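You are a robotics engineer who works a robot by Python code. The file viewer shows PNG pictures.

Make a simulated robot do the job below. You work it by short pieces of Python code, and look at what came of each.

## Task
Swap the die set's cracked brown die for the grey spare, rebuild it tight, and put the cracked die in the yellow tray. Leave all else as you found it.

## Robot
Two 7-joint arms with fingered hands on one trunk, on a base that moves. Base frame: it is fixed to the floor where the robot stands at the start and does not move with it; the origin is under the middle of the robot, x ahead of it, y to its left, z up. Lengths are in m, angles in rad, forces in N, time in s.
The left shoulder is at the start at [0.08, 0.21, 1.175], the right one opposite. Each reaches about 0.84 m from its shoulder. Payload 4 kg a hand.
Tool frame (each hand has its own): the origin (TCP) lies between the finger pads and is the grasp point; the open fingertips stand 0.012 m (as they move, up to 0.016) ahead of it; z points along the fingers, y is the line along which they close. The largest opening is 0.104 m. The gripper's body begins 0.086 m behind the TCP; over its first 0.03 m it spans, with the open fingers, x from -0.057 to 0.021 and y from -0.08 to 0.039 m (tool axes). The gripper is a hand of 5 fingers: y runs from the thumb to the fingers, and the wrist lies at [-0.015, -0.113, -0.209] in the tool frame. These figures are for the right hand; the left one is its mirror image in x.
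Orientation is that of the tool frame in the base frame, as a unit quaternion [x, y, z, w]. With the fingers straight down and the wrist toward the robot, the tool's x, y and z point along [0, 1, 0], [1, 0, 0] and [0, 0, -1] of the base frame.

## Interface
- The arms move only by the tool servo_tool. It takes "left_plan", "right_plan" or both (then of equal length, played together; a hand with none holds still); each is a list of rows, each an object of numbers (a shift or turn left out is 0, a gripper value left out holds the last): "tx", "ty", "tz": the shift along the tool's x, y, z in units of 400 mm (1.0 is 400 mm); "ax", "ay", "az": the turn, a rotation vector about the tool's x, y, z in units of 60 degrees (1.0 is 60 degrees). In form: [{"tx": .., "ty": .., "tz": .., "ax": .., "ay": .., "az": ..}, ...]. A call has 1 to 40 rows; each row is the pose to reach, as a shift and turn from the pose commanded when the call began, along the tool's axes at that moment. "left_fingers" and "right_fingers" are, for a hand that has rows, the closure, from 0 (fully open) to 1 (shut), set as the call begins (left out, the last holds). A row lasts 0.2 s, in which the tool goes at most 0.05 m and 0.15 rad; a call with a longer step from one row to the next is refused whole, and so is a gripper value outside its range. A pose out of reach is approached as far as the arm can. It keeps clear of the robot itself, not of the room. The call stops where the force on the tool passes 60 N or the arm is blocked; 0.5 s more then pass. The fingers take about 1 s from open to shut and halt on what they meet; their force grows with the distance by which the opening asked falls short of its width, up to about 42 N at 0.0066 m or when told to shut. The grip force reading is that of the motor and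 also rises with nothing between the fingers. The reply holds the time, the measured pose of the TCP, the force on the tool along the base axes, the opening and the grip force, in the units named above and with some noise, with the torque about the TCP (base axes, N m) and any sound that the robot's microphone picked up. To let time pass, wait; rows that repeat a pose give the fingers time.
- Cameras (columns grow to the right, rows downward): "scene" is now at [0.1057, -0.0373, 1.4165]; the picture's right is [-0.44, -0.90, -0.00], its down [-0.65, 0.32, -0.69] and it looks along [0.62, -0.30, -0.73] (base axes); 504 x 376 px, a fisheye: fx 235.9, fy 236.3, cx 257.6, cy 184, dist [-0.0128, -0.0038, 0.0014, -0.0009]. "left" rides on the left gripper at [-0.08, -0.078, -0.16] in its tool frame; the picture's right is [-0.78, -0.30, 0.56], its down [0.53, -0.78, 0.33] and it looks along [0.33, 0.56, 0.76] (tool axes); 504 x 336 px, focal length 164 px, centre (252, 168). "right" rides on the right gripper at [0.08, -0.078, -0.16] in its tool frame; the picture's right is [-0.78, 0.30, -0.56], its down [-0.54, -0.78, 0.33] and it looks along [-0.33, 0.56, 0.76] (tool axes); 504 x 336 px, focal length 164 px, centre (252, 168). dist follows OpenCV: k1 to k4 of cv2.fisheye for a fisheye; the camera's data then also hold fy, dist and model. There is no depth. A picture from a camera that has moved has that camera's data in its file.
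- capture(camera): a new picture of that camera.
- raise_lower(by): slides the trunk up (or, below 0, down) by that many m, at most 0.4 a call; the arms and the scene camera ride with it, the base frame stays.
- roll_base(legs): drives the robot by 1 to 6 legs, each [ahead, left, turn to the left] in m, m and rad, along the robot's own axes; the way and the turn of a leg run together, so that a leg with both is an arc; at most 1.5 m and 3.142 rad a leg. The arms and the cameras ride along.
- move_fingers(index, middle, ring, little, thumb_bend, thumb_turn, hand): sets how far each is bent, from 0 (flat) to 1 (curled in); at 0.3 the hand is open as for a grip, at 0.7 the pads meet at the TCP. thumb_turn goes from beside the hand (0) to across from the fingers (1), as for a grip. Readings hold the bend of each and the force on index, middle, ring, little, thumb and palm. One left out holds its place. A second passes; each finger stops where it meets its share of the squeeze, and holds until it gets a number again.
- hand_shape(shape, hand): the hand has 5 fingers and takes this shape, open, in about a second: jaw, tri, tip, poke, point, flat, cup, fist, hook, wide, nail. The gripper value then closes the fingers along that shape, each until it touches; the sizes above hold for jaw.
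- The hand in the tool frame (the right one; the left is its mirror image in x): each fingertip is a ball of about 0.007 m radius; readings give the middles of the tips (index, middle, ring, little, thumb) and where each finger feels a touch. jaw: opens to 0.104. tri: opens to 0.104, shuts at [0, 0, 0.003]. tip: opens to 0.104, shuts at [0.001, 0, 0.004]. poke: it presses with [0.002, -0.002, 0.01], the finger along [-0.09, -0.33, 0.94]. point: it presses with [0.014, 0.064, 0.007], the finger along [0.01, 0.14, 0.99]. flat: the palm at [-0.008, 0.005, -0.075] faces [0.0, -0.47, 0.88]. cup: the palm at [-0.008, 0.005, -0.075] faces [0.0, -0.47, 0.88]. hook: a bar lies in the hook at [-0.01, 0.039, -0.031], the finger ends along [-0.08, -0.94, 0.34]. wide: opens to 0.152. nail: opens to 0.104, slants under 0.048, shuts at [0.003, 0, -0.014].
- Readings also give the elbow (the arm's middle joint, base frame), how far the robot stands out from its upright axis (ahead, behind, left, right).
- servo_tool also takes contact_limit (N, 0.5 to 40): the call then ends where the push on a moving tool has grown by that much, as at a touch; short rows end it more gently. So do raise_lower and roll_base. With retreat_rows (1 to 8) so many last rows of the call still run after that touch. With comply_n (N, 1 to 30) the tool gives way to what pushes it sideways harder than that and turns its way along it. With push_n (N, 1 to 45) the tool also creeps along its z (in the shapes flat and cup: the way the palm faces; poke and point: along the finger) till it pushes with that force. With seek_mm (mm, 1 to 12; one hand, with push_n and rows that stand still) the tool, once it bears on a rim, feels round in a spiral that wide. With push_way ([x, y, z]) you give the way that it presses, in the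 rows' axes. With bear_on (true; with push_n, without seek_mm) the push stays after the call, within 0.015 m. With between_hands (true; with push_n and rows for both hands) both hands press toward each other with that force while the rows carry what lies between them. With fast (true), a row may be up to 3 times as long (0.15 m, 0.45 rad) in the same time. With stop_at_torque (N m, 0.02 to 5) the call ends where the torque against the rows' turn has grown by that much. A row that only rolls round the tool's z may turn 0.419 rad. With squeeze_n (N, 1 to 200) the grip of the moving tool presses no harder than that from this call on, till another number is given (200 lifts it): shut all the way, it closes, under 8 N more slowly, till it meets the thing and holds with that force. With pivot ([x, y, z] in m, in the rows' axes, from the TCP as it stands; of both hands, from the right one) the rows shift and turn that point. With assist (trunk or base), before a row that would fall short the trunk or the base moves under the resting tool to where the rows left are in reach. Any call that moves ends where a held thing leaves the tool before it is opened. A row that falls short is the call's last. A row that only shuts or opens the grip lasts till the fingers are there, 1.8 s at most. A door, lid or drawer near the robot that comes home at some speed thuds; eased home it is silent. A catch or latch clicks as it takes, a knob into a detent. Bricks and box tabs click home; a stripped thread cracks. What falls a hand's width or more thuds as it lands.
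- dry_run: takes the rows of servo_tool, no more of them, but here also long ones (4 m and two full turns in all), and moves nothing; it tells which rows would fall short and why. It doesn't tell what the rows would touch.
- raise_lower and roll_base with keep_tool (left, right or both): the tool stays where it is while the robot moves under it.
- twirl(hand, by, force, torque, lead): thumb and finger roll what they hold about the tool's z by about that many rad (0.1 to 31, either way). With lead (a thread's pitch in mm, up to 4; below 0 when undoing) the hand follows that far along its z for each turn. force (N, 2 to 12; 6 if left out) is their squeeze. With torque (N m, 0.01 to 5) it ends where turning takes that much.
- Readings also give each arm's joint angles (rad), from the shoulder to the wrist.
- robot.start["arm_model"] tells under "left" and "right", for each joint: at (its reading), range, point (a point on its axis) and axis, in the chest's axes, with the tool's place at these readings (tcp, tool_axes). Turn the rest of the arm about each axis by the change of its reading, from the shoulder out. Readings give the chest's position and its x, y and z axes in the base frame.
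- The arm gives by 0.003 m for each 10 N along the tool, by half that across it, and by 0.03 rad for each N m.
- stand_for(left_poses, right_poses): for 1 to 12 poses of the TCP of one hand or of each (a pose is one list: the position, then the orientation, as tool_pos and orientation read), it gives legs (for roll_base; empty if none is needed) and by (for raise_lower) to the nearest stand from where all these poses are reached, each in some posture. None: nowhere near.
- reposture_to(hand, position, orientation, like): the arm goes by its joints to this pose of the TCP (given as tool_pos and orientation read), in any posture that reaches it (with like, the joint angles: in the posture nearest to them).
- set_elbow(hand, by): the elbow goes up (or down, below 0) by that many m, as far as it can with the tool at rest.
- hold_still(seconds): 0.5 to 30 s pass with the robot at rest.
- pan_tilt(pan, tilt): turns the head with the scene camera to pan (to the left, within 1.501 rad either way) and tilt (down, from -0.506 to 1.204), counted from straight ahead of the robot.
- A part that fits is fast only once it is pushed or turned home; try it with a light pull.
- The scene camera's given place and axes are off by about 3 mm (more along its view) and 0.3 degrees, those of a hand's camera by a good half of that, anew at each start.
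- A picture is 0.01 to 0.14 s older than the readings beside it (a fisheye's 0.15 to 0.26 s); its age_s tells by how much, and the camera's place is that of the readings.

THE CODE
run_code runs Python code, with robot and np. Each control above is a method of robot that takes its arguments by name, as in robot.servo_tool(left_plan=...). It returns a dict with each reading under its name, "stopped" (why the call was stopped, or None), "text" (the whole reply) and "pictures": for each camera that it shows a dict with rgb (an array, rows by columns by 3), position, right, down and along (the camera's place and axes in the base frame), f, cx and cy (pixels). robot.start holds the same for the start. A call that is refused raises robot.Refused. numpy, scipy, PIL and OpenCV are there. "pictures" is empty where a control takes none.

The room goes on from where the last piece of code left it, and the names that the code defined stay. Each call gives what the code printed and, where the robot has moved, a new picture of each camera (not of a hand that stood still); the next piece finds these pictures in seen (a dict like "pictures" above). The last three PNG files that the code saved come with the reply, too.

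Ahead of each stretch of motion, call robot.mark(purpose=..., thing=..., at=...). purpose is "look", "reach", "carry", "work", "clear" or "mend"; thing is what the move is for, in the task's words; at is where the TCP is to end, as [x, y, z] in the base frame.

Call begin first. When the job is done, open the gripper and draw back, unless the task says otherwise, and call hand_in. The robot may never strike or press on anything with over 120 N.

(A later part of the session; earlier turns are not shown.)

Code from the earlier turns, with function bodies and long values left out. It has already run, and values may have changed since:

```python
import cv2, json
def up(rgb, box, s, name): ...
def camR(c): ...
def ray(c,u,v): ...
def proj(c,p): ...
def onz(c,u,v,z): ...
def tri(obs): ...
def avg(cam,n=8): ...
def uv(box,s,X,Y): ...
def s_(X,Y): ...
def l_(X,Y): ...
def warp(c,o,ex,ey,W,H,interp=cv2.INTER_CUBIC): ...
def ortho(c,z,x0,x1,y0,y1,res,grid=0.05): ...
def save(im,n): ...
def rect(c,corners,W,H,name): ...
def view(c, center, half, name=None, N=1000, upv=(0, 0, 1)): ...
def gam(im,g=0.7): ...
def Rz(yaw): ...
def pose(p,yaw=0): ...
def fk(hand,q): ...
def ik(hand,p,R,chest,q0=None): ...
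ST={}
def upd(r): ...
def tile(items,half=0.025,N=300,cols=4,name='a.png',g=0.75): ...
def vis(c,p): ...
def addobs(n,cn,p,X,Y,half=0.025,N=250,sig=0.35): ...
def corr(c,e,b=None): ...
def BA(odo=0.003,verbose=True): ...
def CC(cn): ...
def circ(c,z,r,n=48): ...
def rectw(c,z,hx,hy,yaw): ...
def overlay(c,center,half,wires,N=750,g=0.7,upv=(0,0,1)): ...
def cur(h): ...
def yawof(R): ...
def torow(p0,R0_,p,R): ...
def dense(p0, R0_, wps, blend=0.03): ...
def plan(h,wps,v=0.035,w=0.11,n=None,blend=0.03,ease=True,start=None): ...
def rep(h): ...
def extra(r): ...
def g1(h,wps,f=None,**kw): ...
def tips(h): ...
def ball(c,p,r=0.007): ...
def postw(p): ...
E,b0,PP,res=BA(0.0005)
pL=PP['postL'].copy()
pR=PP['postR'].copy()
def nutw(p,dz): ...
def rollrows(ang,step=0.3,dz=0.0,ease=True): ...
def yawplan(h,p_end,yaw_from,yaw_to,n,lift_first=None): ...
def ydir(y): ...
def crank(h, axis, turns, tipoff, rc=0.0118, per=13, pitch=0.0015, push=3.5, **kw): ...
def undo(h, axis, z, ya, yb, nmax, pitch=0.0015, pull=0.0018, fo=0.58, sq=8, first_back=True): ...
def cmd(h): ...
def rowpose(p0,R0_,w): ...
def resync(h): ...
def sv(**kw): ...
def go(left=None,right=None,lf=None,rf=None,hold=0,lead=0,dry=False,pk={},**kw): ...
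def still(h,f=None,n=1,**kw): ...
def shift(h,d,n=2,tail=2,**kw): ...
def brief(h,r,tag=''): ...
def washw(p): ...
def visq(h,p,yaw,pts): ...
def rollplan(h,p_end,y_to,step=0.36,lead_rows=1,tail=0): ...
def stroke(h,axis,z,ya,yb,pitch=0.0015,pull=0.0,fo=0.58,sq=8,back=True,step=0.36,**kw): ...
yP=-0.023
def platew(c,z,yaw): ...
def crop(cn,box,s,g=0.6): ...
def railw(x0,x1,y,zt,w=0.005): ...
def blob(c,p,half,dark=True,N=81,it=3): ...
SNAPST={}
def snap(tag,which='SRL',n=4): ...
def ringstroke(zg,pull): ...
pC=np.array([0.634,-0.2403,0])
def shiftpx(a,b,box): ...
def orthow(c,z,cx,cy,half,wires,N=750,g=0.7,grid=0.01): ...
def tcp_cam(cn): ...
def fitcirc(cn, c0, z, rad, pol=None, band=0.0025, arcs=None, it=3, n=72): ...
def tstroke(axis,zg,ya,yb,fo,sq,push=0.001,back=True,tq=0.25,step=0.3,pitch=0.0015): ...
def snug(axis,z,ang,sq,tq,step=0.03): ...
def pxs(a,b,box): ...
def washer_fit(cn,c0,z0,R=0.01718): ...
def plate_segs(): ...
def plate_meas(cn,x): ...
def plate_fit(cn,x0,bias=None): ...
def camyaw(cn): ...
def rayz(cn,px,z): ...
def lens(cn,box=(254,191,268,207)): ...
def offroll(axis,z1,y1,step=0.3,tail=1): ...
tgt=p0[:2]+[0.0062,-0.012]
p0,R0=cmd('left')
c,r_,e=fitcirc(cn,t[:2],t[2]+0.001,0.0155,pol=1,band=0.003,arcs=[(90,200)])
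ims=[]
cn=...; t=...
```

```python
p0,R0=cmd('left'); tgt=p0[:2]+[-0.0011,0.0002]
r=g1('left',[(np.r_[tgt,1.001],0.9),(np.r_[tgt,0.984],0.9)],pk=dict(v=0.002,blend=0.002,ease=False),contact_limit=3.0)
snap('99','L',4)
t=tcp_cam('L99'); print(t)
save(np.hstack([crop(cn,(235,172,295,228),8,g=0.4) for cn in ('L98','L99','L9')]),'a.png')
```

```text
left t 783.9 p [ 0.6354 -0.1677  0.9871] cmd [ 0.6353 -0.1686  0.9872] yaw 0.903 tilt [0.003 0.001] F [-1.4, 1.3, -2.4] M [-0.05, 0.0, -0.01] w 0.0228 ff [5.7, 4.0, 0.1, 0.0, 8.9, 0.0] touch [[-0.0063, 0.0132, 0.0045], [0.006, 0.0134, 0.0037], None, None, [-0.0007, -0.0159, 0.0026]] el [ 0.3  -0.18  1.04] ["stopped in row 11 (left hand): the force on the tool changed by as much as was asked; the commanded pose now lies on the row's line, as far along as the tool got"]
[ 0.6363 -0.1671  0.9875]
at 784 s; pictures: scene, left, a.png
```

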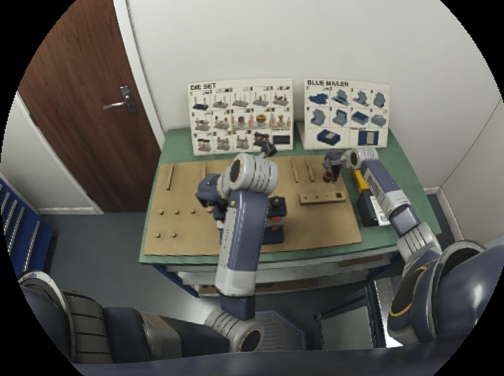

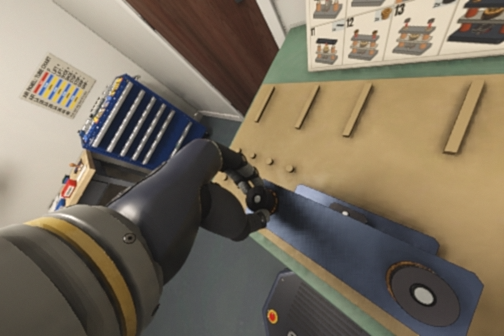

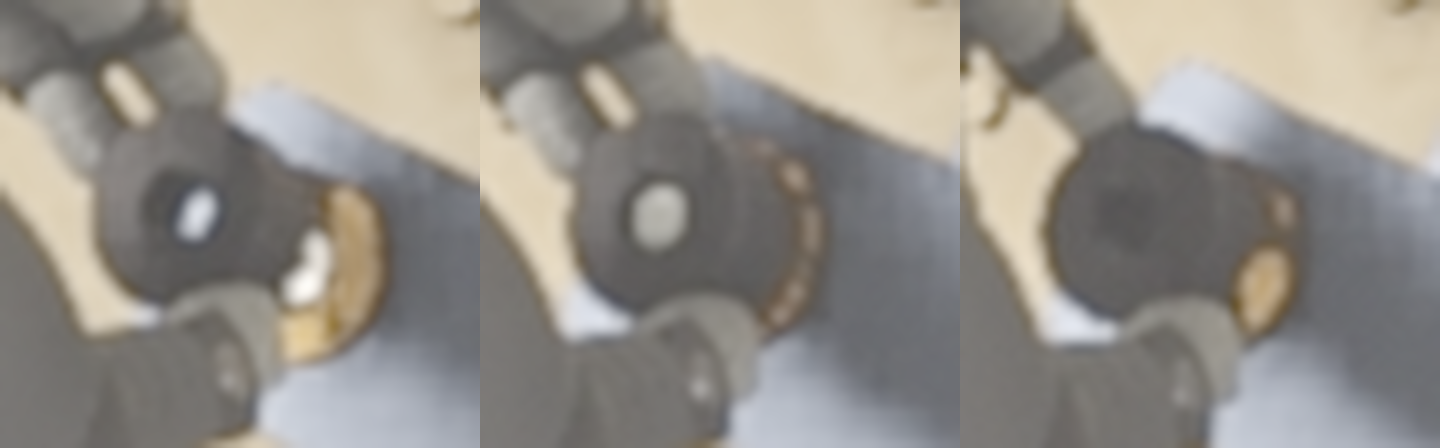

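```python
robot.mark(purpose='work',thing='knurled nut of the left post',at=[0.6366,-0.169,0.9795])
axL2=np.array([0.636,-0.1688]); zg=0.9863
r,zg,d=tstroke(axL2,zg,0.9,-1.6,0.58,9,push=0.0006,back=False,tq=0.15,step=0.3); tot=d
for i in range(3):
    if r['stopped']: break
    r,zg,d=tstroke(axL2,zg,1.1,-1.6,0.6,9,push=0.0003,tq=0.15,step=0.36); tot+=d
    print('   zg %.4f tot %.1f'%(zg,tot))
snap('100','L',4)
save(np.hstack([crop(cn,(235,172,295,228),8,g=0.4) for cn in ('L99','L100','L92')]),'a.png')
```

```text
turn t 786.7 p [ 0.638  -0.169   0.9861] cmd [ 0.6369 -0.1688  0.9853] yaw -1.599 tilt [ 0.002 -0.   ] F [1.12, -1.12, 1.9] M [-0.06, -0.01, 0.05] w 0.0219 ff [6.5, 5.0, 0.0, 0.0, 9.4, 0.0] touch [[-0.0071, 0.0141, 0.0039], [0.0056, 0.014, 0.0042], None, None, [-0.0011, -0.0158, 0.003]] el [ 0.41 -0.05  1.02] 
turn t 793.9 p [ 0.6363 -0.169   0.9847] cmd [ 0.6361 -0.1689  0.9847] yaw -1.603 tilt [ 0.002 -0.006] F [-0.88, -0.03, -0.1] M [-0.04, -0.01, 0.04] w 0.0235 ff [4.3, 2.7, 0.1, 0.0, 6.4, 0.1] touch [[-0.0068, 0.0132, 0.0039], [0.0062, 0.0146, 0.0034], None, None, [-0.0003, -0.0158, 0.0031]] el [ 0.41 -0.05  1.01] 
   zg 0.9851 tot 5.2
turn t 801.0 p [ 0.6359 -0.1687  0.9852] cmd [ 0.636  -0.1688  0.9844] yaw -1.603 tilt [ 0.002 -0.002] F [1.07, -1.32, 0.06] M [0.01, -0.01, 0.03] w 0.0246 ff [3.4, 5.5, 0.0, 0.0, 8.7, 0.1] touch [[-0.0063, 0.0142, 0.0036], [0.0064, 0.0152, 0.0034], None, None, [0.0004, -0.0145, 0.0029]] el [ 0.41 -0.04  1.01] 
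   zg 0.9844 tot 7.9
turn t 807.7 p [ 0.6359 -0.1679  0.9854] cmd [ 0.636  -0.1687  0.9837] yaw -1.603 tilt [0.002 0.002] F [-1.17, -2.31, -0.38] M [0.06, 0.0, 0.07] w 0.023 ff [3.6, 5.4, 0.0, 0.1, 8.5, 0.1] touch [[-0.0058, 0.0136, 0.004], [0.0069, 0.0136, 0.0034], None, None, [-0.0004, -0.0159, 0.0028]] el [ 0.41 -0.05  1.02] 
   zg 0.9838 tot 10.6
at 808 s; pictures: scene, left, a.png
```

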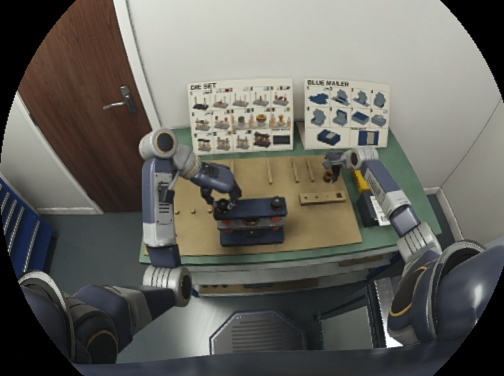

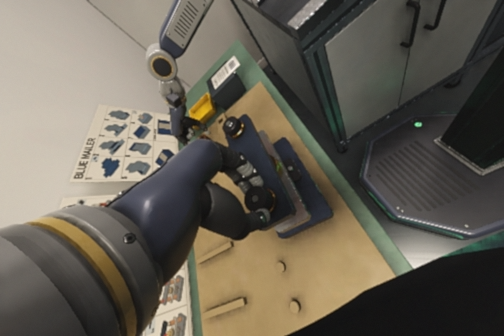

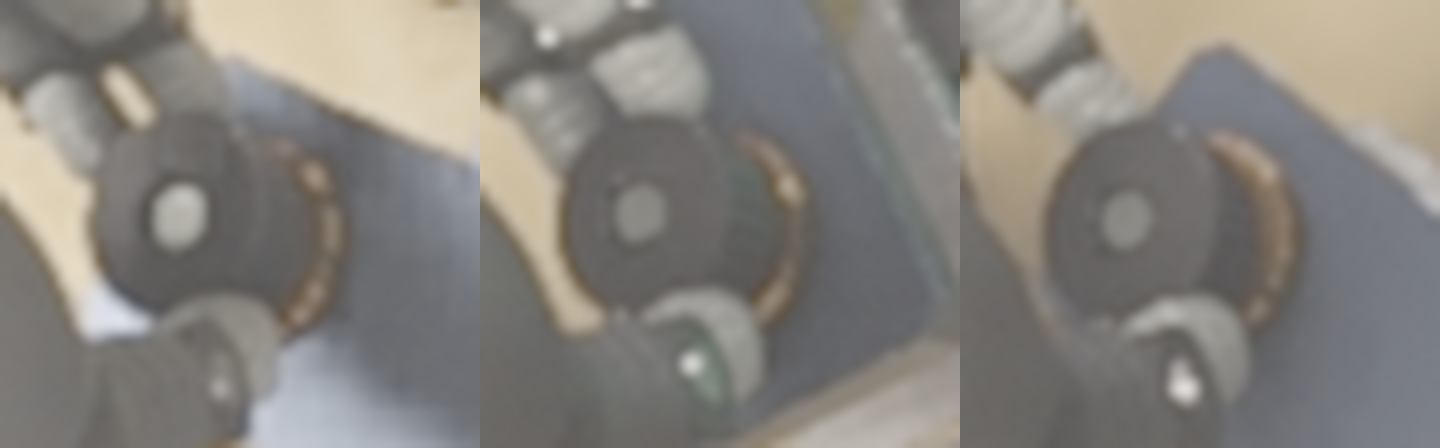

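```python
for i in range(8):
    r,zg,d=tstroke(axL2,zg,1.15,-1.55,0.6,9,push=0.0002,tq=0.13,step=0.36); tot+=d
    print('   zg %.4f tot %.1f'%(zg,tot))
    if r['stopped'] or abs(ST['left_moment'][2])>0.11 or tot>28.5: break
snap('101','L',4)
save(np.hstack([crop(cn,(235,172,295,228),8,g=0.4) for cn in ('L100','L101','L93')]),'a.png')
```

```text
turn t 814.7 p [ 0.637  -0.1692  0.9836] cmd [ 0.6363 -0.1689  0.983 ] yaw -1.551 tilt [-0.     0.006] F [0.76, -1.13, 1.63] M [0.0, -0.04, 0.02] w 0.025 ff [3.2, 4.5, 0.0, 0.1, 6.5, 0.0] touch [[-0.0076, 0.014, 0.0038], [0.007, 0.0133, 0.0036], None, None, [0.0002, -0.0161, 0.003]] el [ 0.41 -0.06  1.01] 
   zg 0.9831 tot 13.3
turn t 821.8 p [ 0.6373 -0.1684  0.9825] cmd [ 0.6364 -0.1687  0.9823] yaw -1.555 tilt [ 0.    -0.002] F [1.49, -0.77, 0.42] M [0.04, -0.01, 0.03] w 0.0238 ff [3.2, 6.9, 0.0, 0.1, 9.0, 0.0] touch [[-0.0053, 0.0133, 0.003], [0.0072, 0.0142, 0.0038], None, None, [0.0002, -0.0157, 0.0029]] el [ 0.41 -0.06  1.01] 
   zg 0.9825 tot 16.0
turn t 828.5 p [ 0.6374 -0.169   0.981 ] cmd [ 0.6361 -0.1688  0.9815] yaw -1.553 tilt [-0.     0.002] F [2.83, -1.45, 0.64] M [0.0, 0.02, 0.05] w 0.0201 ff [4.3, 6.1, 0.0, 0.0, 9.6, 0.0] touch [[-0.0072, 0.0143, 0.0039], [0.0066, 0.0136, 0.0037], None, None, [0.0001, -0.0151, 0.003]] el [ 0.4  -0.06  1.02] 
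   zg 0.9818 tot 18.7
turn t 835.4 p [ 0.6369 -0.1688  0.9806] cmd [ 0.6361 -0.1688  0.9809] yaw -1.555 tilt [ 0.002 -0.006] F [1.11, -2.55, 0.56] M [-0.05, -0.01, 0.01] w 0.025 ff [3.7, 6.4, 0.1, 0.0, 7.3, 0.0] touch [[-0.0065, 0.0147, 0.004], [0.0069, 0.014, 0.0043], None, None, [-0.0004, -0.0144, 0.0027]] el [ 0.4  -0.06  1.01] 
   zg 0.9812 tot 21.4
turn t 842.5 p [ 0.6362 -0.1681  0.9807] cmd [ 0.6359 -0.1687  0.9804] yaw -1.555 tilt [0. 0.] F [4.32, -2.72, 0.21] M [0.0, 0.0, 0.04] w 0.0254 ff [4.4, 5.9, 0.1, 0.0, 7.5, 0.1] touch [[-0.0076, 0.0141, 0.0044], [0.0081, 0.0138, 0.0035], None, None, [0.0013, -0.015, 0.0016]] el [ 0.4  -0.06  1.01] 
   zg 0.9805 tot 24.1
turn t 850.3 p [ 0.6389 -0.1689  0.9808] cmd [ 0.6364 -0.1687  0.9798] yaw -1.551 tilt [ 0.01 -0.01] F [5.22, -4.16, 1.32] M [-0.08, -0.06, 0.15] w 0.0185 ff [4.0, 7.3, 0.1, 0.0, 7.1, 0.0] touch [[-0.0077, 0.0145, 0.0048], [0.0056, 0.0126, 0.0117], None, None, [-0.0016, -0.0165, 0.003]] el [ 0.4  -0.07  1.01] ['stopped in row 13 (left hand): the torque grew by the amount asked; the commanded pose is now the measured one']
   zg 0.9799 tot 26.8
at 850 s; pictures: scene, left, a.png
```

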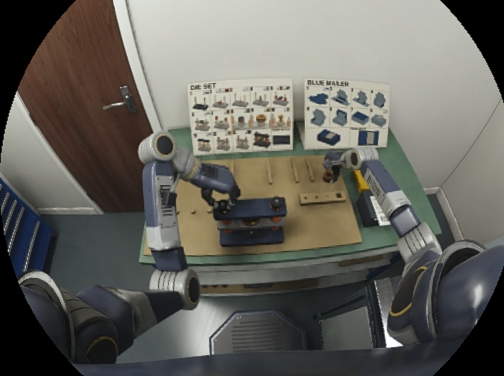

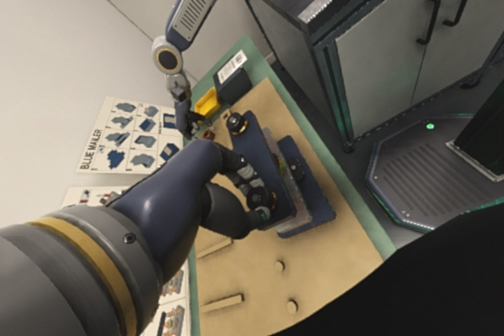

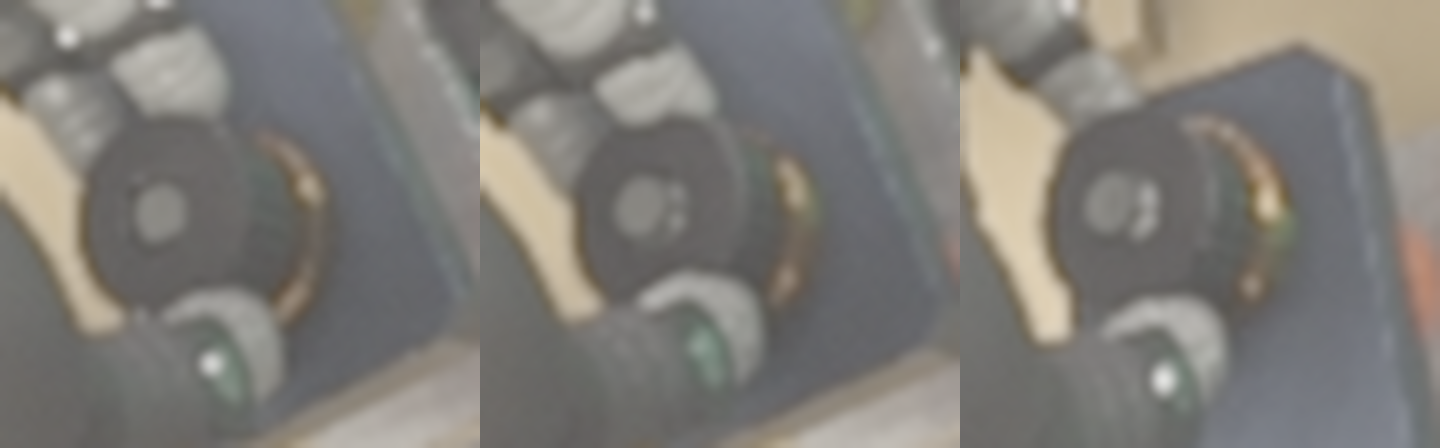

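```python
r=sv(left_plan=rollplan('left',np.r_[axL2,0.9808],-0.1,step=0.33,lead_rows=2),left_fingers=0.6); brief('left',r,'back')
r=still('left',f=1.0,n=1,squeeze_n=24)
r=snug(axL2,0.9808,0.35,24,0.38,step=0.04)
snap('102','L',4)
save(np.hstack([crop(cn,(235,172,295,228),8,g=0.4) for cn in ('L101','L102','L3')]),'a.png')
```

```text
back t 853.3 p [ 0.6374 -0.1698  0.9813] cmd [ 0.6367 -0.1693  0.981 ] yaw -0.102 tilt [ 0.003 -0.003] F [0.5, 0.0, -0.3] M [0.01, 0.04, -0.03] w 0.0423 ff [0.1, 0.0, 0.0, 0.1, 0.0, 0.1] touch None el [ 0.32 -0.06  0.98] 
left t 854.6 p [ 0.639  -0.1681  0.9817] cmd [ 0.6375 -0.1688  0.9813] yaw -0.102 tilt [ 0.003 -0.003] F [0.46, 0.02, 0.18] M [-0.02, -0.06, 0.01] w 0.0239 ff [4.5, 3.4, 0.1, 0.1, 7.3, 0.1] touch [[-0.0067, 0.0122, 0.0039], [0.0072, 0.012, 0.004], None, None, [-0.0005, -0.0166, 0.0025]] el [ 0.32 -0.06  0.98] 
snug t 857.6 p [ 0.6388 -0.1678  0.9817] cmd [ 0.6363 -0.1687  0.9809] yaw -0.444 tilt [0.004 0.   ] F [2.9, 0.8, 0.2] M [-0.04, 0.0, 0.15] w 0.0182 ff [13.3, 14.0, 0.0, 0.0, 22.2, 0.0] touch [[-0.0067, 0.0134, 0.0053], [0.0063, 0.0125, 0.0053], None, None, [-0.003, -0.017, 0.0025]] el [ 0.32 -0.05  0.99] 
turned 0.34236959181913373
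at 858 s; pictures: scene, left, a.png
```

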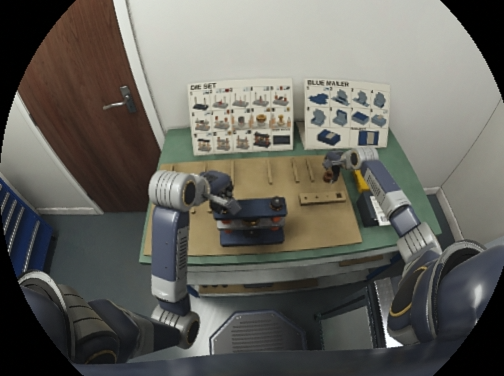

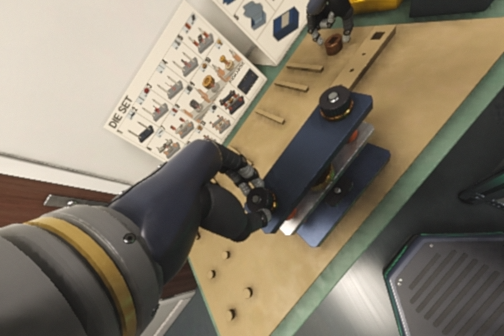

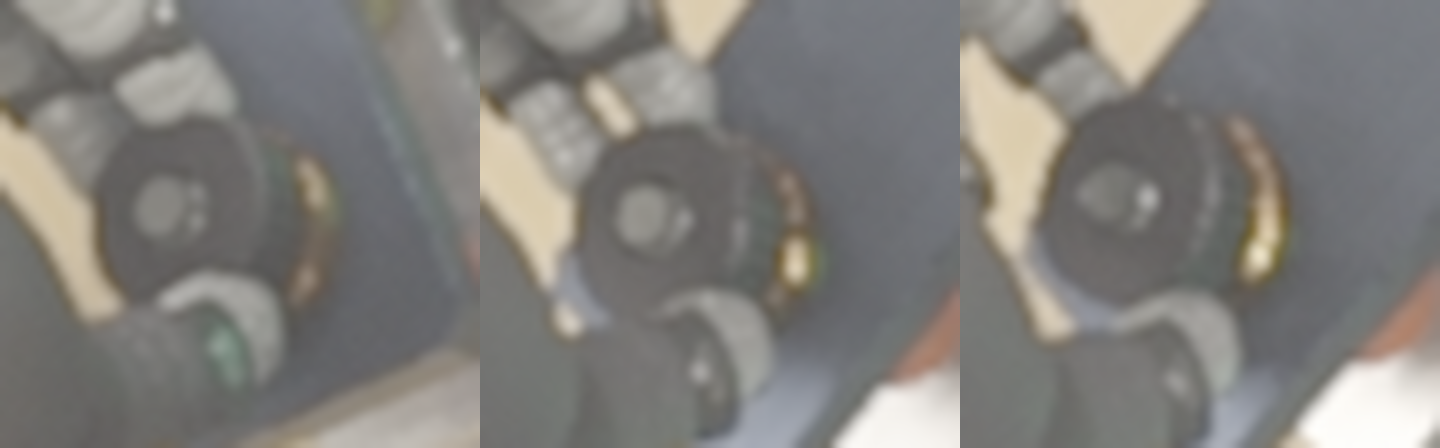

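```python
def snug2(axis,z,ang,tq,step=0.04):
    y0=yawof(cmd('left')[1])
    r=sv(left_plan=rollplan('left',np.r_[axis,z],y0-ang,step=step,tail=0,lead_rows=0),stop_at_torque=tq); brief('left',r,'snug'); print('turned',y0-yawof(cur('left')[1]),ST['left_fingertips'][0],ST['left_fingertips'][1],ST['left_fingertips'][4])
    return r
for i in range(3):
    r=snug2(axL2,0.9808,0.22,max(0.05,0.38-ST['left_moment'][2]))
    tt=r['left_touch']
    if r['stopped'] or ST['left_moment'][2]>0.34 or np.hypot(*ST['left_force'][:2])>7 or tt is None or tt[4] is None or abs(tt[4][0])>0.005: break
snap('103','L',4)
save(np.hstack([crop(cn,(235,172,295,228),8,g=0.4) for cn in ('L102','L103','L3')]),'a.png')
```

```text
snug t 859.3 p [ 0.6385 -0.1683  0.9817] cmd [ 0.6362 -0.1687  0.981 ] yaw -0.660 tilt [ 0.002 -0.004] F [5.0, 0.1, -0.6] M [-0.02, -0.09, 0.2] w 0.0182 ff [13.3, 15.5, 0.0, 0.0, 21.8, 0.0] touch [[-0.0074, 0.0132, 0.0045], [0.0068, 0.0138, 0.0046], None, None, [-0.0011, -0.0169, 0.0025]] el [ 0.33 -0.06  0.99] 
turned 0.20934009351103466 [-0.0079, 0.0173, 0.0046] [0.0092, 0.0162, 0.0045] [-0.0012, -0.0207, 0.0032]
snug t 861.0 p [ 0.6389 -0.1685  0.9817] cmd [ 0.6363 -0.1688  0.9809] yaw -0.877 tilt [0.002 0.001] F [4.5, 1.0, 1.7] M [-0.05, -0.06, 0.33] w 0.0181 ff [13.5, 16.3, 0.1, 0.0, 22.6, 0.1] touch [[-0.0076, 0.0132, 0.0049], [0.0058, 0.0119, 0.0042], None, None, [-0.0017, -0.017, 0.0032]] el [ 0.35 -0.06  0.99] 
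turned 0.20792331591905544 [-0.0079, 0.0173, 0.0046] [0.0092, 0.0162, 0.0045] [-0.0012, -0.0207, 0.0032]
snug t 863.3 p [ 0.6376 -0.1691  0.9811] cmd [ 0.6369 -0.169   0.981 ] yaw -1.039 tilt [ 0.005 -0.009] F [1.4, -1.0, -0.1] M [-0.01, -0.05, 0.29] w 0.018 ff [12.5, 15.4, 0.1, 0.0, 21.9, 0.1] touch [[-0.0091, 0.012, 0.0043], [0.0083, 0.0116, 0.0036], None, None, [-0.0008, -0.0159, 0.0031]] el [ 0.36 -0.06  1.  ] ['stopped in row 6 (left hand): the torque grew by the amount asked; the commanded pose is now the measured one']
turned 0.15168083021001688 [-0.0104, 0.0161, 0.004] [0.0099, 0.0157, 0.0041] [-0.0012, -0.0207, 0.0032]
at 863 s; pictures: scene, left, a.png
```

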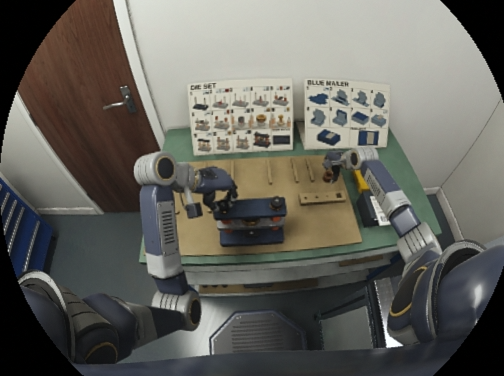

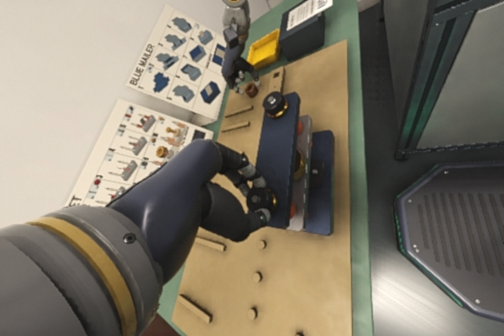

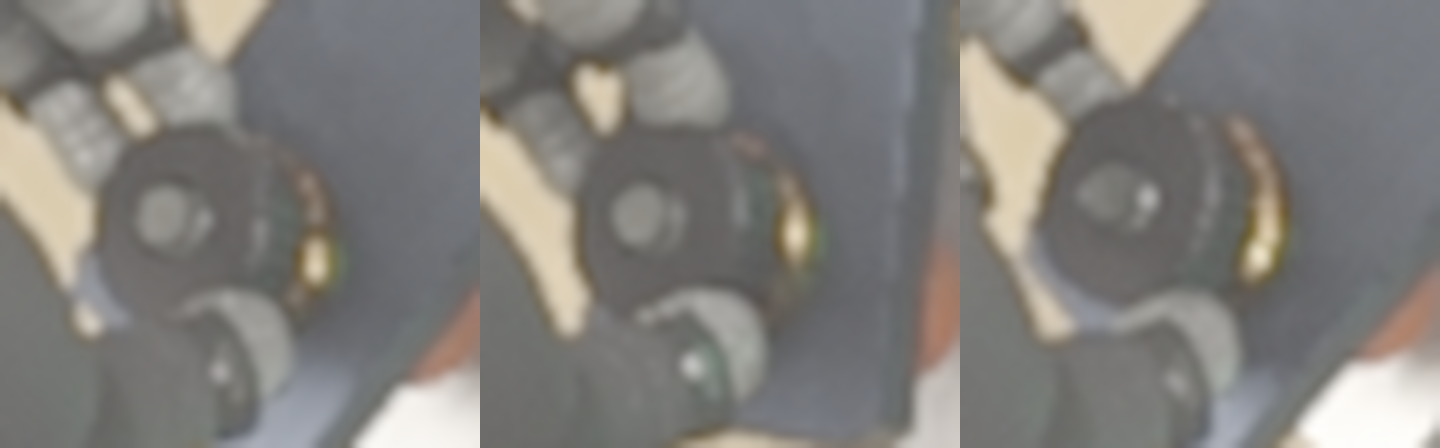

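```python
robot.mark(purpose='reach',thing='knurled nut of the right post',at=[0.6338,-0.3125,0.9808])
p0,R0=cmd('left'); y0=yawof(R0); axR2=np.array([0.6338,-0.3125])
r=g1('left',[(np.r_[p0[:2],1.012],y0+0.05),(np.r_[axR2,1.012],-0.3),(np.r_[axR2,0.998],-0.3)],f=0.55,lead=3,pk=dict(v=0.03,blend=0.012))
snap('104','L',4)
t=tcp_cam('L104'); s=fitcirc('L104',pR[:2],0.9854,0.0045,pol=-1,band=0.002); print(t,s,s[0]-t[:2])
for cn in ('L102','L103'):
    t=tcp_cam(cn); s=fitcirc(cn,pL[:2],0.9854,0.0045,pol=-1,band=0.002); print(t,s,s[0]-t[:2])
save(np.hstack([crop(cn,(225,165,305,235),7,g=0.4) for cn in ('L102','L104')]),'a.png')
```

```text
left t 867.3 p [ 0.6326 -0.3125  0.9984] cmd [ 0.6333 -0.3125  0.9982] yaw -0.311 tilt [ 0.008 -0.001] F [-1.0, -0.7, 0.4] M [0.02, 0.01, 0.01] w 0.0473 ff [0.1, 0.1, 0.0, 0.0, 0.0, 0.1] touch None el [ 0.35 -0.11  1.01] 
[ 0.633  -0.3127  0.9999] (array([ 0.6334, -0.3119]), np.float64(0.004217585046063892), np.float64(0.22229430223845706)) [0.0004 0.0008]
[ 0.6386 -0.1683  0.9827] (array([ 0.6363, -0.1675]), np.float64(0.004111453818857124), np.float64(0.16263405356971325)) [-0.0023  0.0007]
[ 0.6374 -0.1684  0.9813] (array([ 0.6356, -0.1662]), np.float64(0.00416865481306647), np.float64(0.1888281080107481)) [-0.0018  0.0021]
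at 867 s; pictures: scene, left, a.png
```

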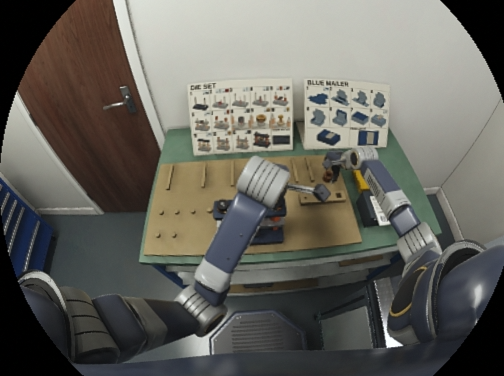

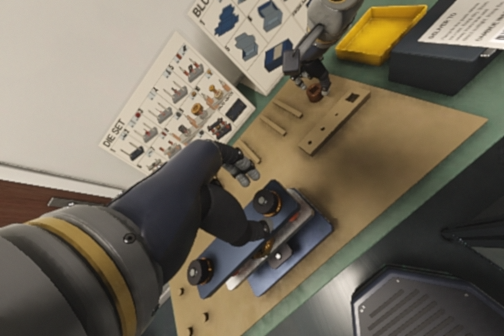

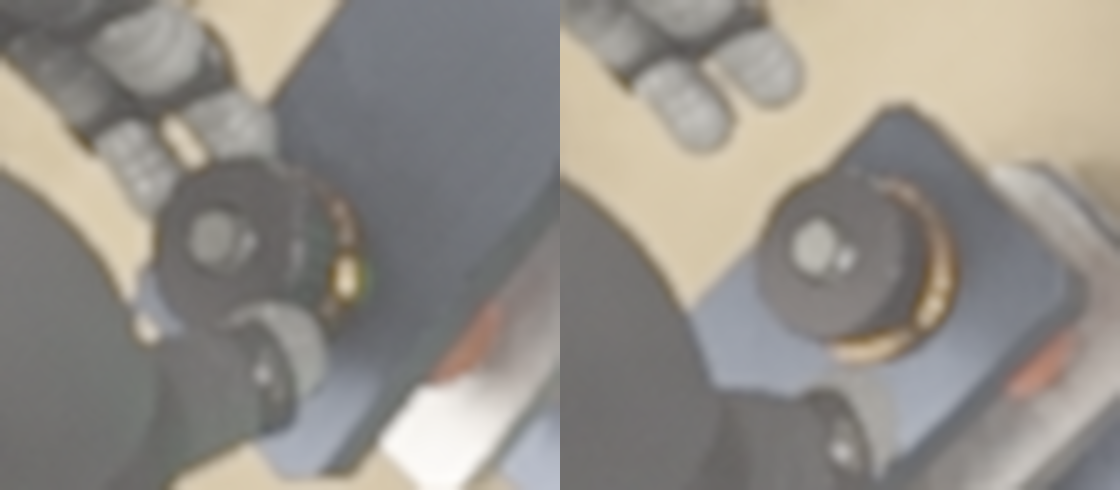

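```python
axR2=np.array([0.634,-0.3124])
r=g1('left',[(np.r_[axR2,0.9806],-0.3)],pk=dict(v=0.012))
robot.mark(purpose='work',thing='knurled nut of the right post',at=[0.634,-0.3124,0.9806])
r=still('left',f=1.0,n=4,squeeze_n=24)
r=snug2(axR2,0.9806,0.3,0.37,step=0.035)
print(ST['left_moment'])
```

```text
left t 868.1 p [ 0.6328 -0.3123  0.9818] cmd [ 0.6336 -0.3124  0.981 ] yaw -0.304 tilt [0.006 0.002] F [-0.1, -0.4, 0.4] M [-0.02, -0.01, 0.02] w 0.0473 ff [0.0, 0.1, 0.0, 0.1, 0.0, 0.0] touch None el [ 0.35 -0.1   1.  ] 
left t 870.4 p [ 0.6324 -0.3119  0.9816] cmd [ 0.6332 -0.3122  0.9812] yaw -0.301 tilt [0.007 0.   ] F [-0.18, 0.27, -0.12] M [0.0, 0.0, 0.02] w 0.0226 ff [9.0, 11.5, 0.0, 0.0, 21.7, 0.1] touch [[-0.0073, 0.0136, 0.0032], [0.0069, 0.0143, 0.004], None, None, [0.0005, -0.0154, 0.0031]] el [ 0.35 -0.11  1.01] 
snug t 874.0 p [ 0.6354 -0.3101  0.9817] cmd [ 0.6342 -0.3122  0.9806] yaw -0.593 tilt [ 0.006 -0.003] F [0.6, 4.0, 2.6] M [0.03, -0.17, 0.26] w 0.0203 ff [9.3, 15.3, 0.1, 0.0, 22.7, 0.0] touch [[-0.009, 0.0122, 0.0024], [0.0048, 0.0132, 0.0107], None, None, [-0.0011, -0.017, 0.0023]] el [ 0.36 -0.1   1.  ] 
turned 0.2913323161942445 [-0.0099, 0.0158, 0.0033] [0.0091, 0.016, 0.0039] [-0.0013, -0.0192, 0.0022]
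[0.03, -0.17, 0.26]
at 874 s; pictures: scene, left
```

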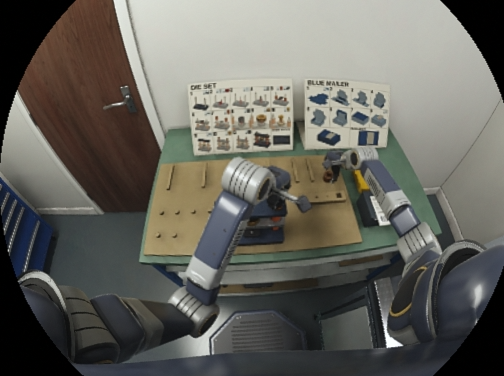

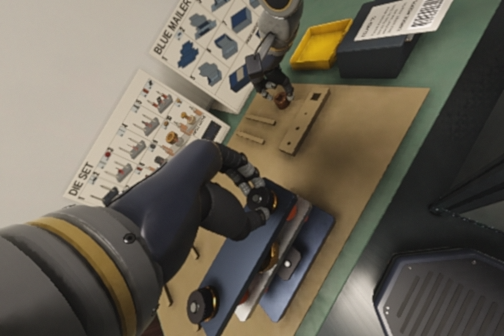

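```python
r=snug2(axR2+[0.0005,0.001],0.9812,0.25,0.11,step=0.035)
print(ST['left_moment'])
snap('105','L',4)
save(np.hstack([crop(cn,(235,172,295,228),8,g=0.4) for cn in ('L103','L105','L93')]),'a.png')
```

```text
snug t 877.0 p [ 0.6371 -0.3102  0.9823] cmd [ 0.6347 -0.3113  0.9814] yaw -0.845 tilt [ 0.001 -0.002] F [5.1, 4.3, -0.2] M [0.05, -0.12, 0.24] w 0.0189 ff [12.8, 11.1, 0.1, 0.0, 21.3, 0.0] touch [[-0.0081, 0.015, 0.004], [0.005, 0.0126, 0.0115], None, None, [-0.0005, -0.016, 0.0013]] el [ 0.36 -0.1   1.01] 
turned 0.24491476161203207 [-0.0089, 0.018, 0.0037] [0.0089, 0.0146, 0.0036] [-0.0001, -0.0182, 0.002]
[0.05, -0.12, 0.24]
at 877 s; pictures: scene, left, a.png
```

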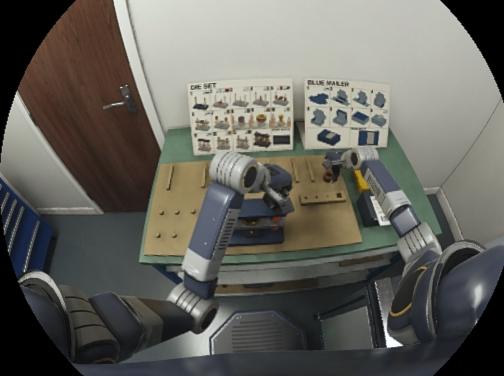

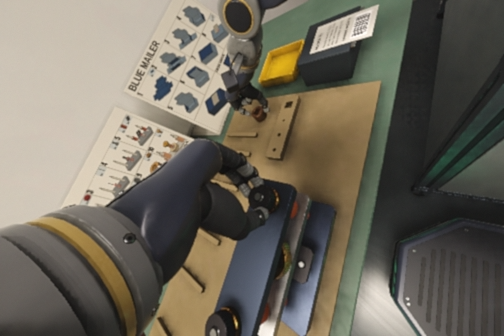

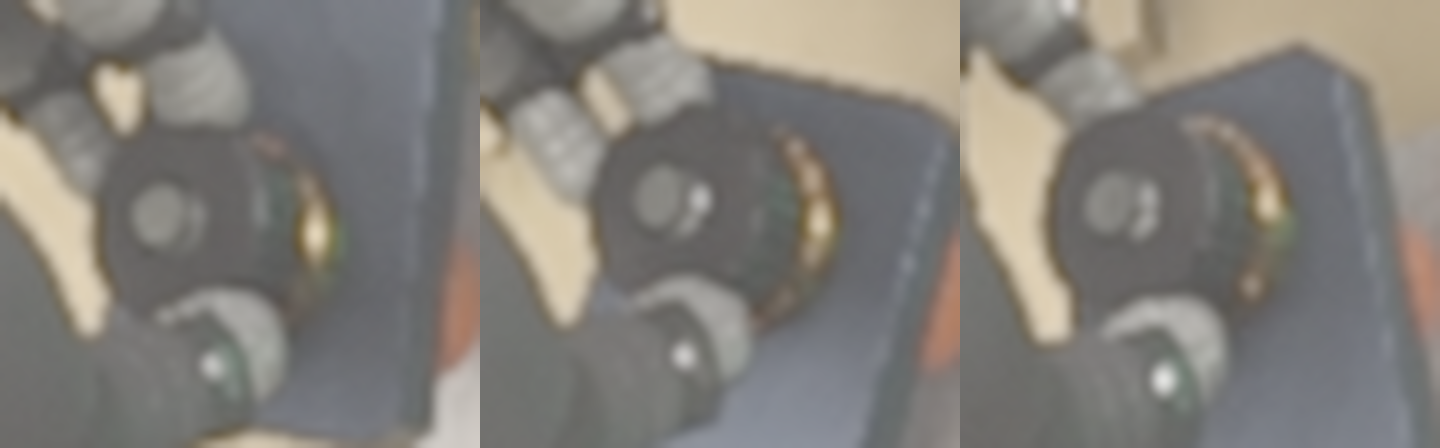

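```python
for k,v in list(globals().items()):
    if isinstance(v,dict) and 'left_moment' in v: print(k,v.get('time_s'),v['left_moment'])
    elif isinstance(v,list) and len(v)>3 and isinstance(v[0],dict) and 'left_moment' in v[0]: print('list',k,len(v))
print(sorted(SNAPST.keys()))
def unwrap(cn,p,z0=0.9675,z1=0.982,R=0.0155):
    c=CC(cn); A=np.radians(np.arange(-180,180,0.5)); Z=np.linspace(z1,z0,60)
    P=np.stack([p[0]+R*np.cos(A)[None]+0*Z[:,None],p[1]+R*np.sin(A)[None]+0*Z[:,None],Z[:,None]+0*A[None]],2); q=proj(c,P).astype(np.float32)
    return cv2.remap(np.asarray(c['rgb']).astype(np.float32),q[...,0],q[...,1],cv2.INTER_CUBIC)
def st(im,lo=0,hi=70): return np.clip((im-lo)/(hi-lo),0,1)*255
ims=[]
for cn in ['L16','L93','L94','L95','L104','L105']:
    c=CC(cn); q=proj(c,np.r_[pR[:2],0.978][None])[0].round().astype(int)
    im=st(cv2.resize(c['rgb'][q[1]-20:q[1]+20,q[0]-20:q[0]+20].astype(np.float32),None,fx=12,fy=12,interpolation=cv2.INTER_LANCZOS4)).astype(np.uint8).copy(); cv2.putText(im,cn,(5,20),0,0.7,(255,0,0),2); ims.append(im)
save(np.vstack([np.hstack(ims[:3]),np.hstack(ims[3:])]),'a.png')
```

```text
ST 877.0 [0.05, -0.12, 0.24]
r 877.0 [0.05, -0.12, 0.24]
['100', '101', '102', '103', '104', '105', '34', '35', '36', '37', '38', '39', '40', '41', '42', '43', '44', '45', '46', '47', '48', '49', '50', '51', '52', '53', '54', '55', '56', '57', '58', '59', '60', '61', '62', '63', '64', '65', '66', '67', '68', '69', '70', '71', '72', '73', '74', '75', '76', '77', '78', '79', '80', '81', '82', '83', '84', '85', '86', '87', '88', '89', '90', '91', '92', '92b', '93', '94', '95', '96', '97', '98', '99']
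at 877 s; pictures: a.png
```

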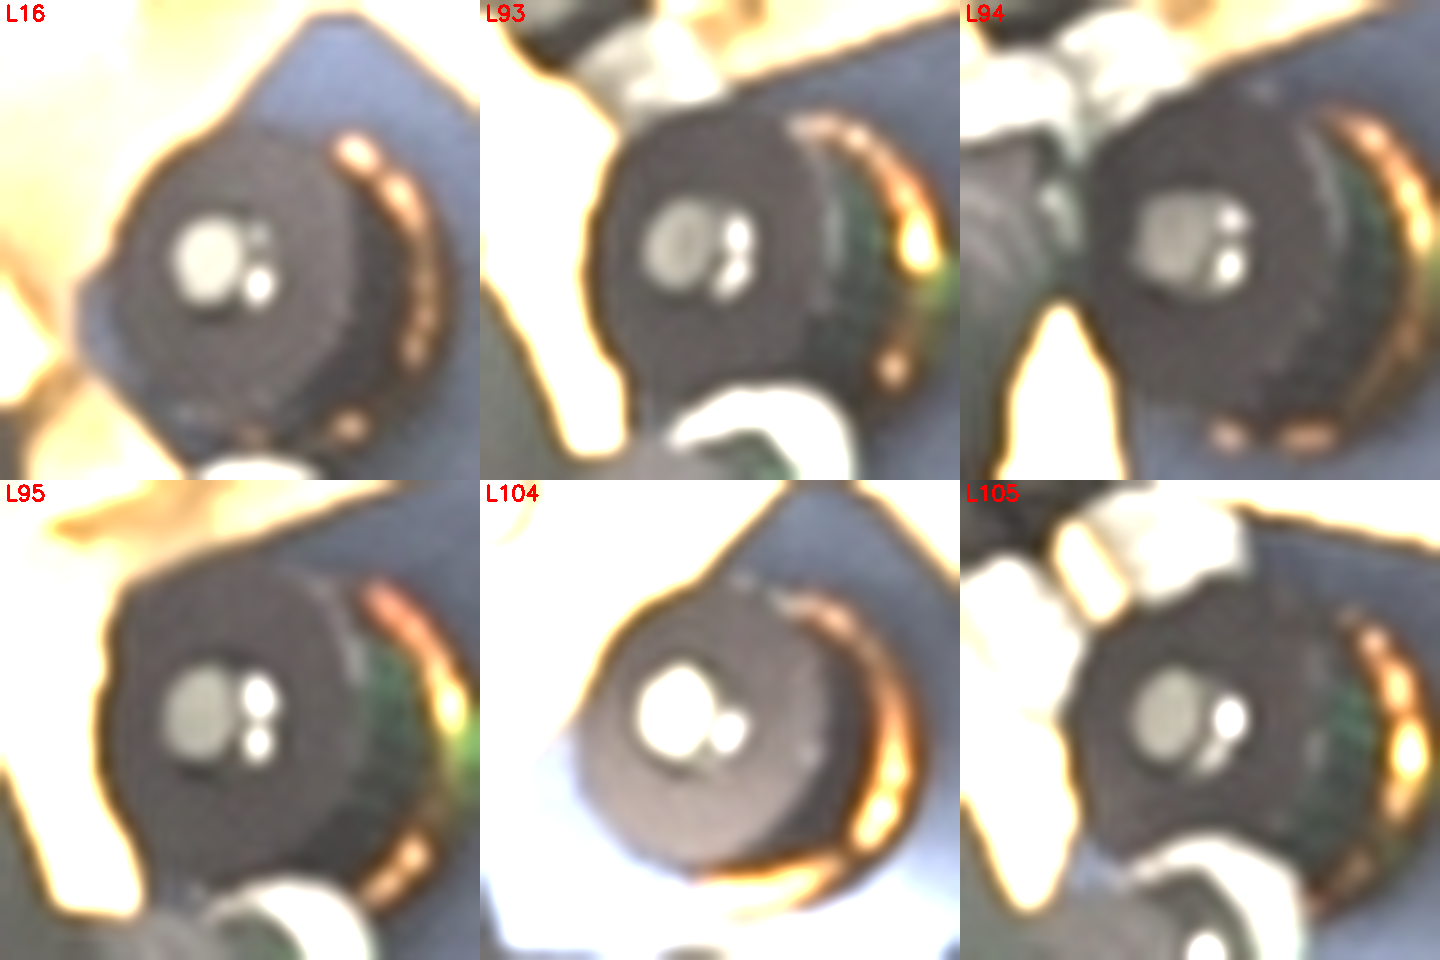

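```python
r=sv(left_plan=rollplan('left',np.r_[axR2,0.9812],-0.45,step=0.2,lead_rows=3),left_fingers=0.6); brief('left',r,'back')
r=still('left',f=1.0,n=6,squeeze_n=38)
for i in range(4):
    r=snug2(axR2,0.9812,0.1,max(0.08,0.45-ST['left_moment'][2]),step=0.035)
    tt=r['left_touch']
    if r['stopped'] or ST['left_moment'][2]>0.4 or np.hypot(*ST['left_force'][:2])>9 or tt is None or tt[4] is None or abs(tt[4][0])>0.005: break
```

```text
back t 880.4 p [ 0.6331 -0.313   0.9812] cmd [ 0.6337 -0.3126  0.9812] yaw -0.458 tilt [-0.002 -0.008] F [1.0, -0.6, 0.1] M [0.03, 0.0, -0.01] w 0.0426 ff [0.1, 0.0, 0.0, 0.1, 0.0, 0.1] touch None el [ 0.35 -0.1   1.  ] 
left t 882.9 p [ 0.6319 -0.3134  0.983 ] cmd [ 0.6331 -0.3129  0.9818] yaw -0.458 tilt [-0.004 -0.005] F [-0.51, -0.97, 0.21] M [0.03, -0.12, 0.02] w 0.0153 ff [13.0, 24.2, 0.0, 0.1, 34.5, 0.0] touch [[-0.0119, 0.0086, 0.0025], [0.0059, 0.0146, 0.004], None, None, [-0.0002, -0.0139, 0.002]] el [ 0.35 -0.1   1.01] 
snug t 884.0 p [ 0.6318 -0.3147  0.9818] cmd [ 0.6338 -0.3126  0.9812] yaw -0.563 tilt [-0.     0.004] F [-5.6, -3.0, 2.0] M [-0.09, -0.03, -0.11] w 0.0159 ff [27.5, 24.1, 0.0, 0.0, 35.4, 0.0] touch [[-0.0089, 0.0115, 0.0035], [0.0087, 0.0154, 0.0042], None, None, [-0.0004, -0.0143, 0.0019]] el [ 0.35 -0.1   1.01] 
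turned 0.10845809694960257 [-0.0108, 0.0142, 0.0035] [0.0113, 0.0186, 0.0043] [-0.0013, -0.0194, 0.0019]
snug t 885.0 p [ 0.6326 -0.3133  0.9811] cmd [ 0.6339 -0.3125  0.9811] yaw -0.657 tilt [ 0.003 -0.005] F [-5.4, -2.8, 2.6] M [-0.08, 0.02, -0.08] w 0.0162 ff [28.2, 25.0, 0.1, 0.0, 36.0, 0.1] touch [[-0.0083, 0.0127, 0.004], [0.0086, 0.0141, 0.0055], None, None, [-0.0026, -0.0142, 0.0018]] el [ 0.35 -0.1   1.  ] 
turned 0.10133268775671855 [-0.0097, 0.0144, 0.0043] [0.0109, 0.0169, 0.004] [-0.0046, -0.0185, 0.0018]
snug t 886.3 p [ 0.6339 -0.3137  0.9816] cmd [ 0.634  -0.3125  0.9812] yaw -0.752 tilt [0.001 0.003] F [-2.8, -3.3, 1.2] M [-0.06, -0.06, 0.13] w 0.0164 ff [18.6, 25.3, 0.0, 0.0, 39.5, 0.1] touch [[-0.0078, 0.0118, 0.0043], [0.0076, 0.0127, 0.0042], None, None, [-0.0032, -0.0149, 0.0034]] el [ 0.36 -0.1   1.01] 
turned 0.0960522189413936 [-0.0097, 0.0144, 0.0043] [0.0092, 0.0168, 0.0037] [-0.0046, -0.0185, 0.0027]
snug t 888.2 p [ 0.6334 -0.3141  0.9814] cmd [ 0.634  -0.3126  0.9811] yaw -0.847 tilt [ 0.    -0.006] F [-5.5, -3.6, 3.3] M [0.03, 0.01, 0.45] w 0.0156 ff [13.8, 27.0, 0.0, 0.0, 41.9, 0.0] touch [[-0.009, 0.0113, 0.0027], [0.0065, 0.0134, 0.0041], None, None, [-0.0028, -0.0149, 0.0018]] el [ 0.36 -0.1   1.01] 
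turned 0.0917257296254601 [-0.0125, 0.0128, 0.0031] [0.0092, 0.0168, 0.0037] [-0.0054, -0.0185, 0.0022]
at 888 s; pictures: scene, left
```

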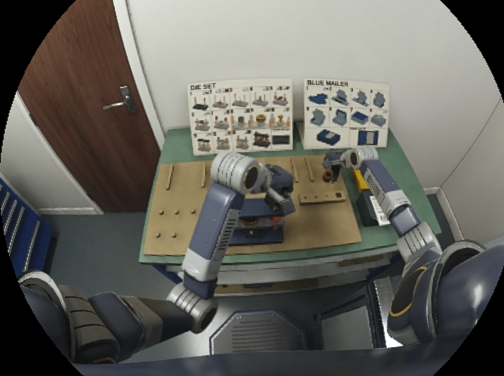

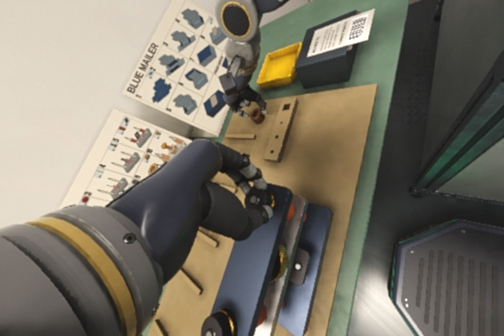

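```python
robot.mark(purpose='reach',thing='knurled nut of the left post',at=[0.6368,-0.1686,0.981])
p0,R0=cmd('left'); y0=yawof(R0); axL3=np.array([0.6368,-0.1686])
r=g1('left',[(np.r_[p0[:2],1.012],y0+0.05),(np.r_[axL3,1.012],-0.35),(np.r_[axL3,0.9812],-0.35)],f=0.55,lead=4,pk=dict(v=0.025,blend=0.012))
assert not r['stopped']
robot.mark(purpose='work',thing='knurled nut of the left post',at=[0.6368,-0.1686,0.981])
r=still('left',f=1.0,n=6,squeeze_n=34)
r=snug2(axL3,0.9812,0.25,0.42,step=0.035)
for i in range(3):
    tt=r['left_touch']
    if r['stopped'] or ST['left_moment'][2]>0.4 or np.hypot(*ST['left_force'][:2])>9 or tt is None or tt[4] is None or abs(tt[4][0])>0.005: break
    r=snug2(axL3,0.9812,0.12,max(0.08,0.45-ST['left_moment'][2]),step=0.035)
```

```text
left t 892.9 p [ 0.6358 -0.1685  0.982 ] cmd [ 0.6364 -0.1686  0.9815] yaw -0.355 tilt [0.003 0.002] F [0.0, 0.2, 1.1] M [0.03, 0.0, -0.02] w 0.047 ff [0.0, 0.0, 0.0, 0.1, 0.0, 0.1] touch None el [ 0.32 -0.05  0.99] 
left t 895.6 p [ 0.6371 -0.1681  0.9823] cmd [ 0.6366 -0.1684  0.9818] yaw -0.348 tilt [0.    0.003] F [-0.21, 0.59, 0.0] M [-0.01, 0.0, 0.0] w 0.0202 ff [15.4, 14.9, 0.1, 0.1, 31.6, 0.1] touch [[-0.0083, 0.0138, 0.0036], [0.0069, 0.0139, 0.0037], None, None, [-0.0013, -0.0152, 0.002]] el [ 0.32 -0.05  0.99] 
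snug t 898.7 p [ 0.6371 -0.1658  0.9824] cmd [ 0.6369 -0.1683  0.9812] yaw -0.590 tilt [0.003 0.004] F [-2.0, 2.8, 3.4] M [0.07, -0.14, 0.35] w 0.0198 ff [19.3, 37.1, 0.0, 0.0, 35.2, 0.0] touch [[-0.0086, 0.0137, 0.0038], [0.006, 0.0131, 0.0092], None, None, [-0.0038, -0.0163, 0.0016]] el [ 0.33 -0.05  0.99] 
turned 0.2390417780254508 [-0.0106, 0.0176, 0.0039] [0.0084, 0.0159, 0.0037] [-0.0057, -0.0201, 0.0021]
snug t 900.2 p [ 0.642  -0.1738  0.9814] cmd [ 0.6372 -0.1691  0.9812] yaw -0.723 tilt [ 0.013 -0.009] F [14.1, -9.8, -0.5] M [-0.05, -0.02, 0.13] w 0.0021 ff [15.0, 0.0, 0.1, 0.1, 0.0, 0.1] touch [[-0.007, 0.0064, 0.0042], None, None, None, None] el [ 0.34 -0.05  0.99] 
turned 0.12377658252183343 [-0.0076, 0.0097, 0.0043] [0.0078, 0.013, 0.0063] [0.0061, 0.0105, -0.0068]
at 900 s; pictures: scene, left
```

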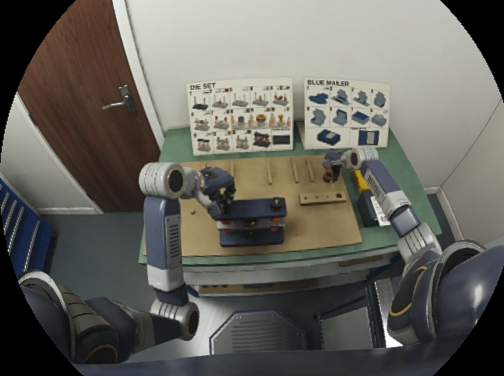

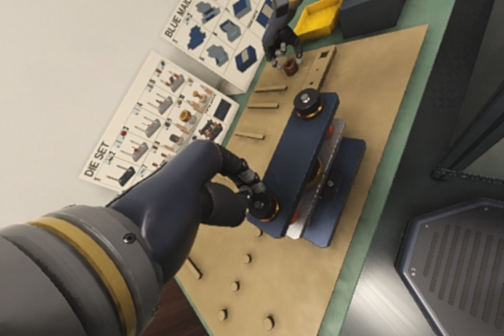

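```python
robot.mark(purpose='clear',thing='knurled nut of the left post',at=[0.60,-0.02,1.07])
p0,R0=cmd('left')
r=g1('left',[(p0+[0.005,-0.004,0.004],None),(p0+[0.005,-0.004,0.03],None)],pk=dict(v=0.012,blend=0.003))
print(ST['left_force'])
resync('left'); p0,R0=cmd('left')
r=g1('left',[(p0+[-0.005,0.01,0.035],-0.6),(np.array([0.60,-0.03,1.07]),-0.2)],f=0.3,pk=dict(v=0.035))
snap('106','SL',6)
save(np.hstack([overlay(CC(cn),np.r_[pC[:2],0.9],0.13,[],N=750) for cn in ('S87','S106')]),'b.png')
save(np.hstack([overlay(CC(cn),np.r_[pC[:2],0.94],0.12,[],N=750) for cn in ('L1','L106')]),'a.png')
```

```text
left t 900.8 p [ 0.6427 -0.1778  0.9843] cmd [ 0.6411 -0.173   0.9859] yaw -0.728 tilt [ 0.014 -0.016] F [8.4, -9.8, -2.8] M [-0.02, -0.04, 0.08] w 0.0003 ff [12.1, 0.0, 0.0, 0.0, 0.1, 0.1] touch [[-0.006, 0.0015, 0.0023], None, None, None, None] el [ 0.34 -0.06  0.99] ['stopped in row 1 (left hand): the held thing left the tool; the commanded pose is now the measured one']
[8.4, -9.8, -2.8]
left t 903.6 p [ 0.597  -0.0255  1.0682] cmd [ 0.5984 -0.0276  1.069 ] yaw -0.197 tilt [0.001 0.006] F [0.1, 0.4, 0.5] M [0.01, -0.02, -0.02] w 0.0731 ff [0.1, 0.0, 0.0, 0.0, 0.0, 0.0] touch None el [0.37 0.06 1.  ]
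at 904 s; pictures: scene, left, b.png, a.png
```

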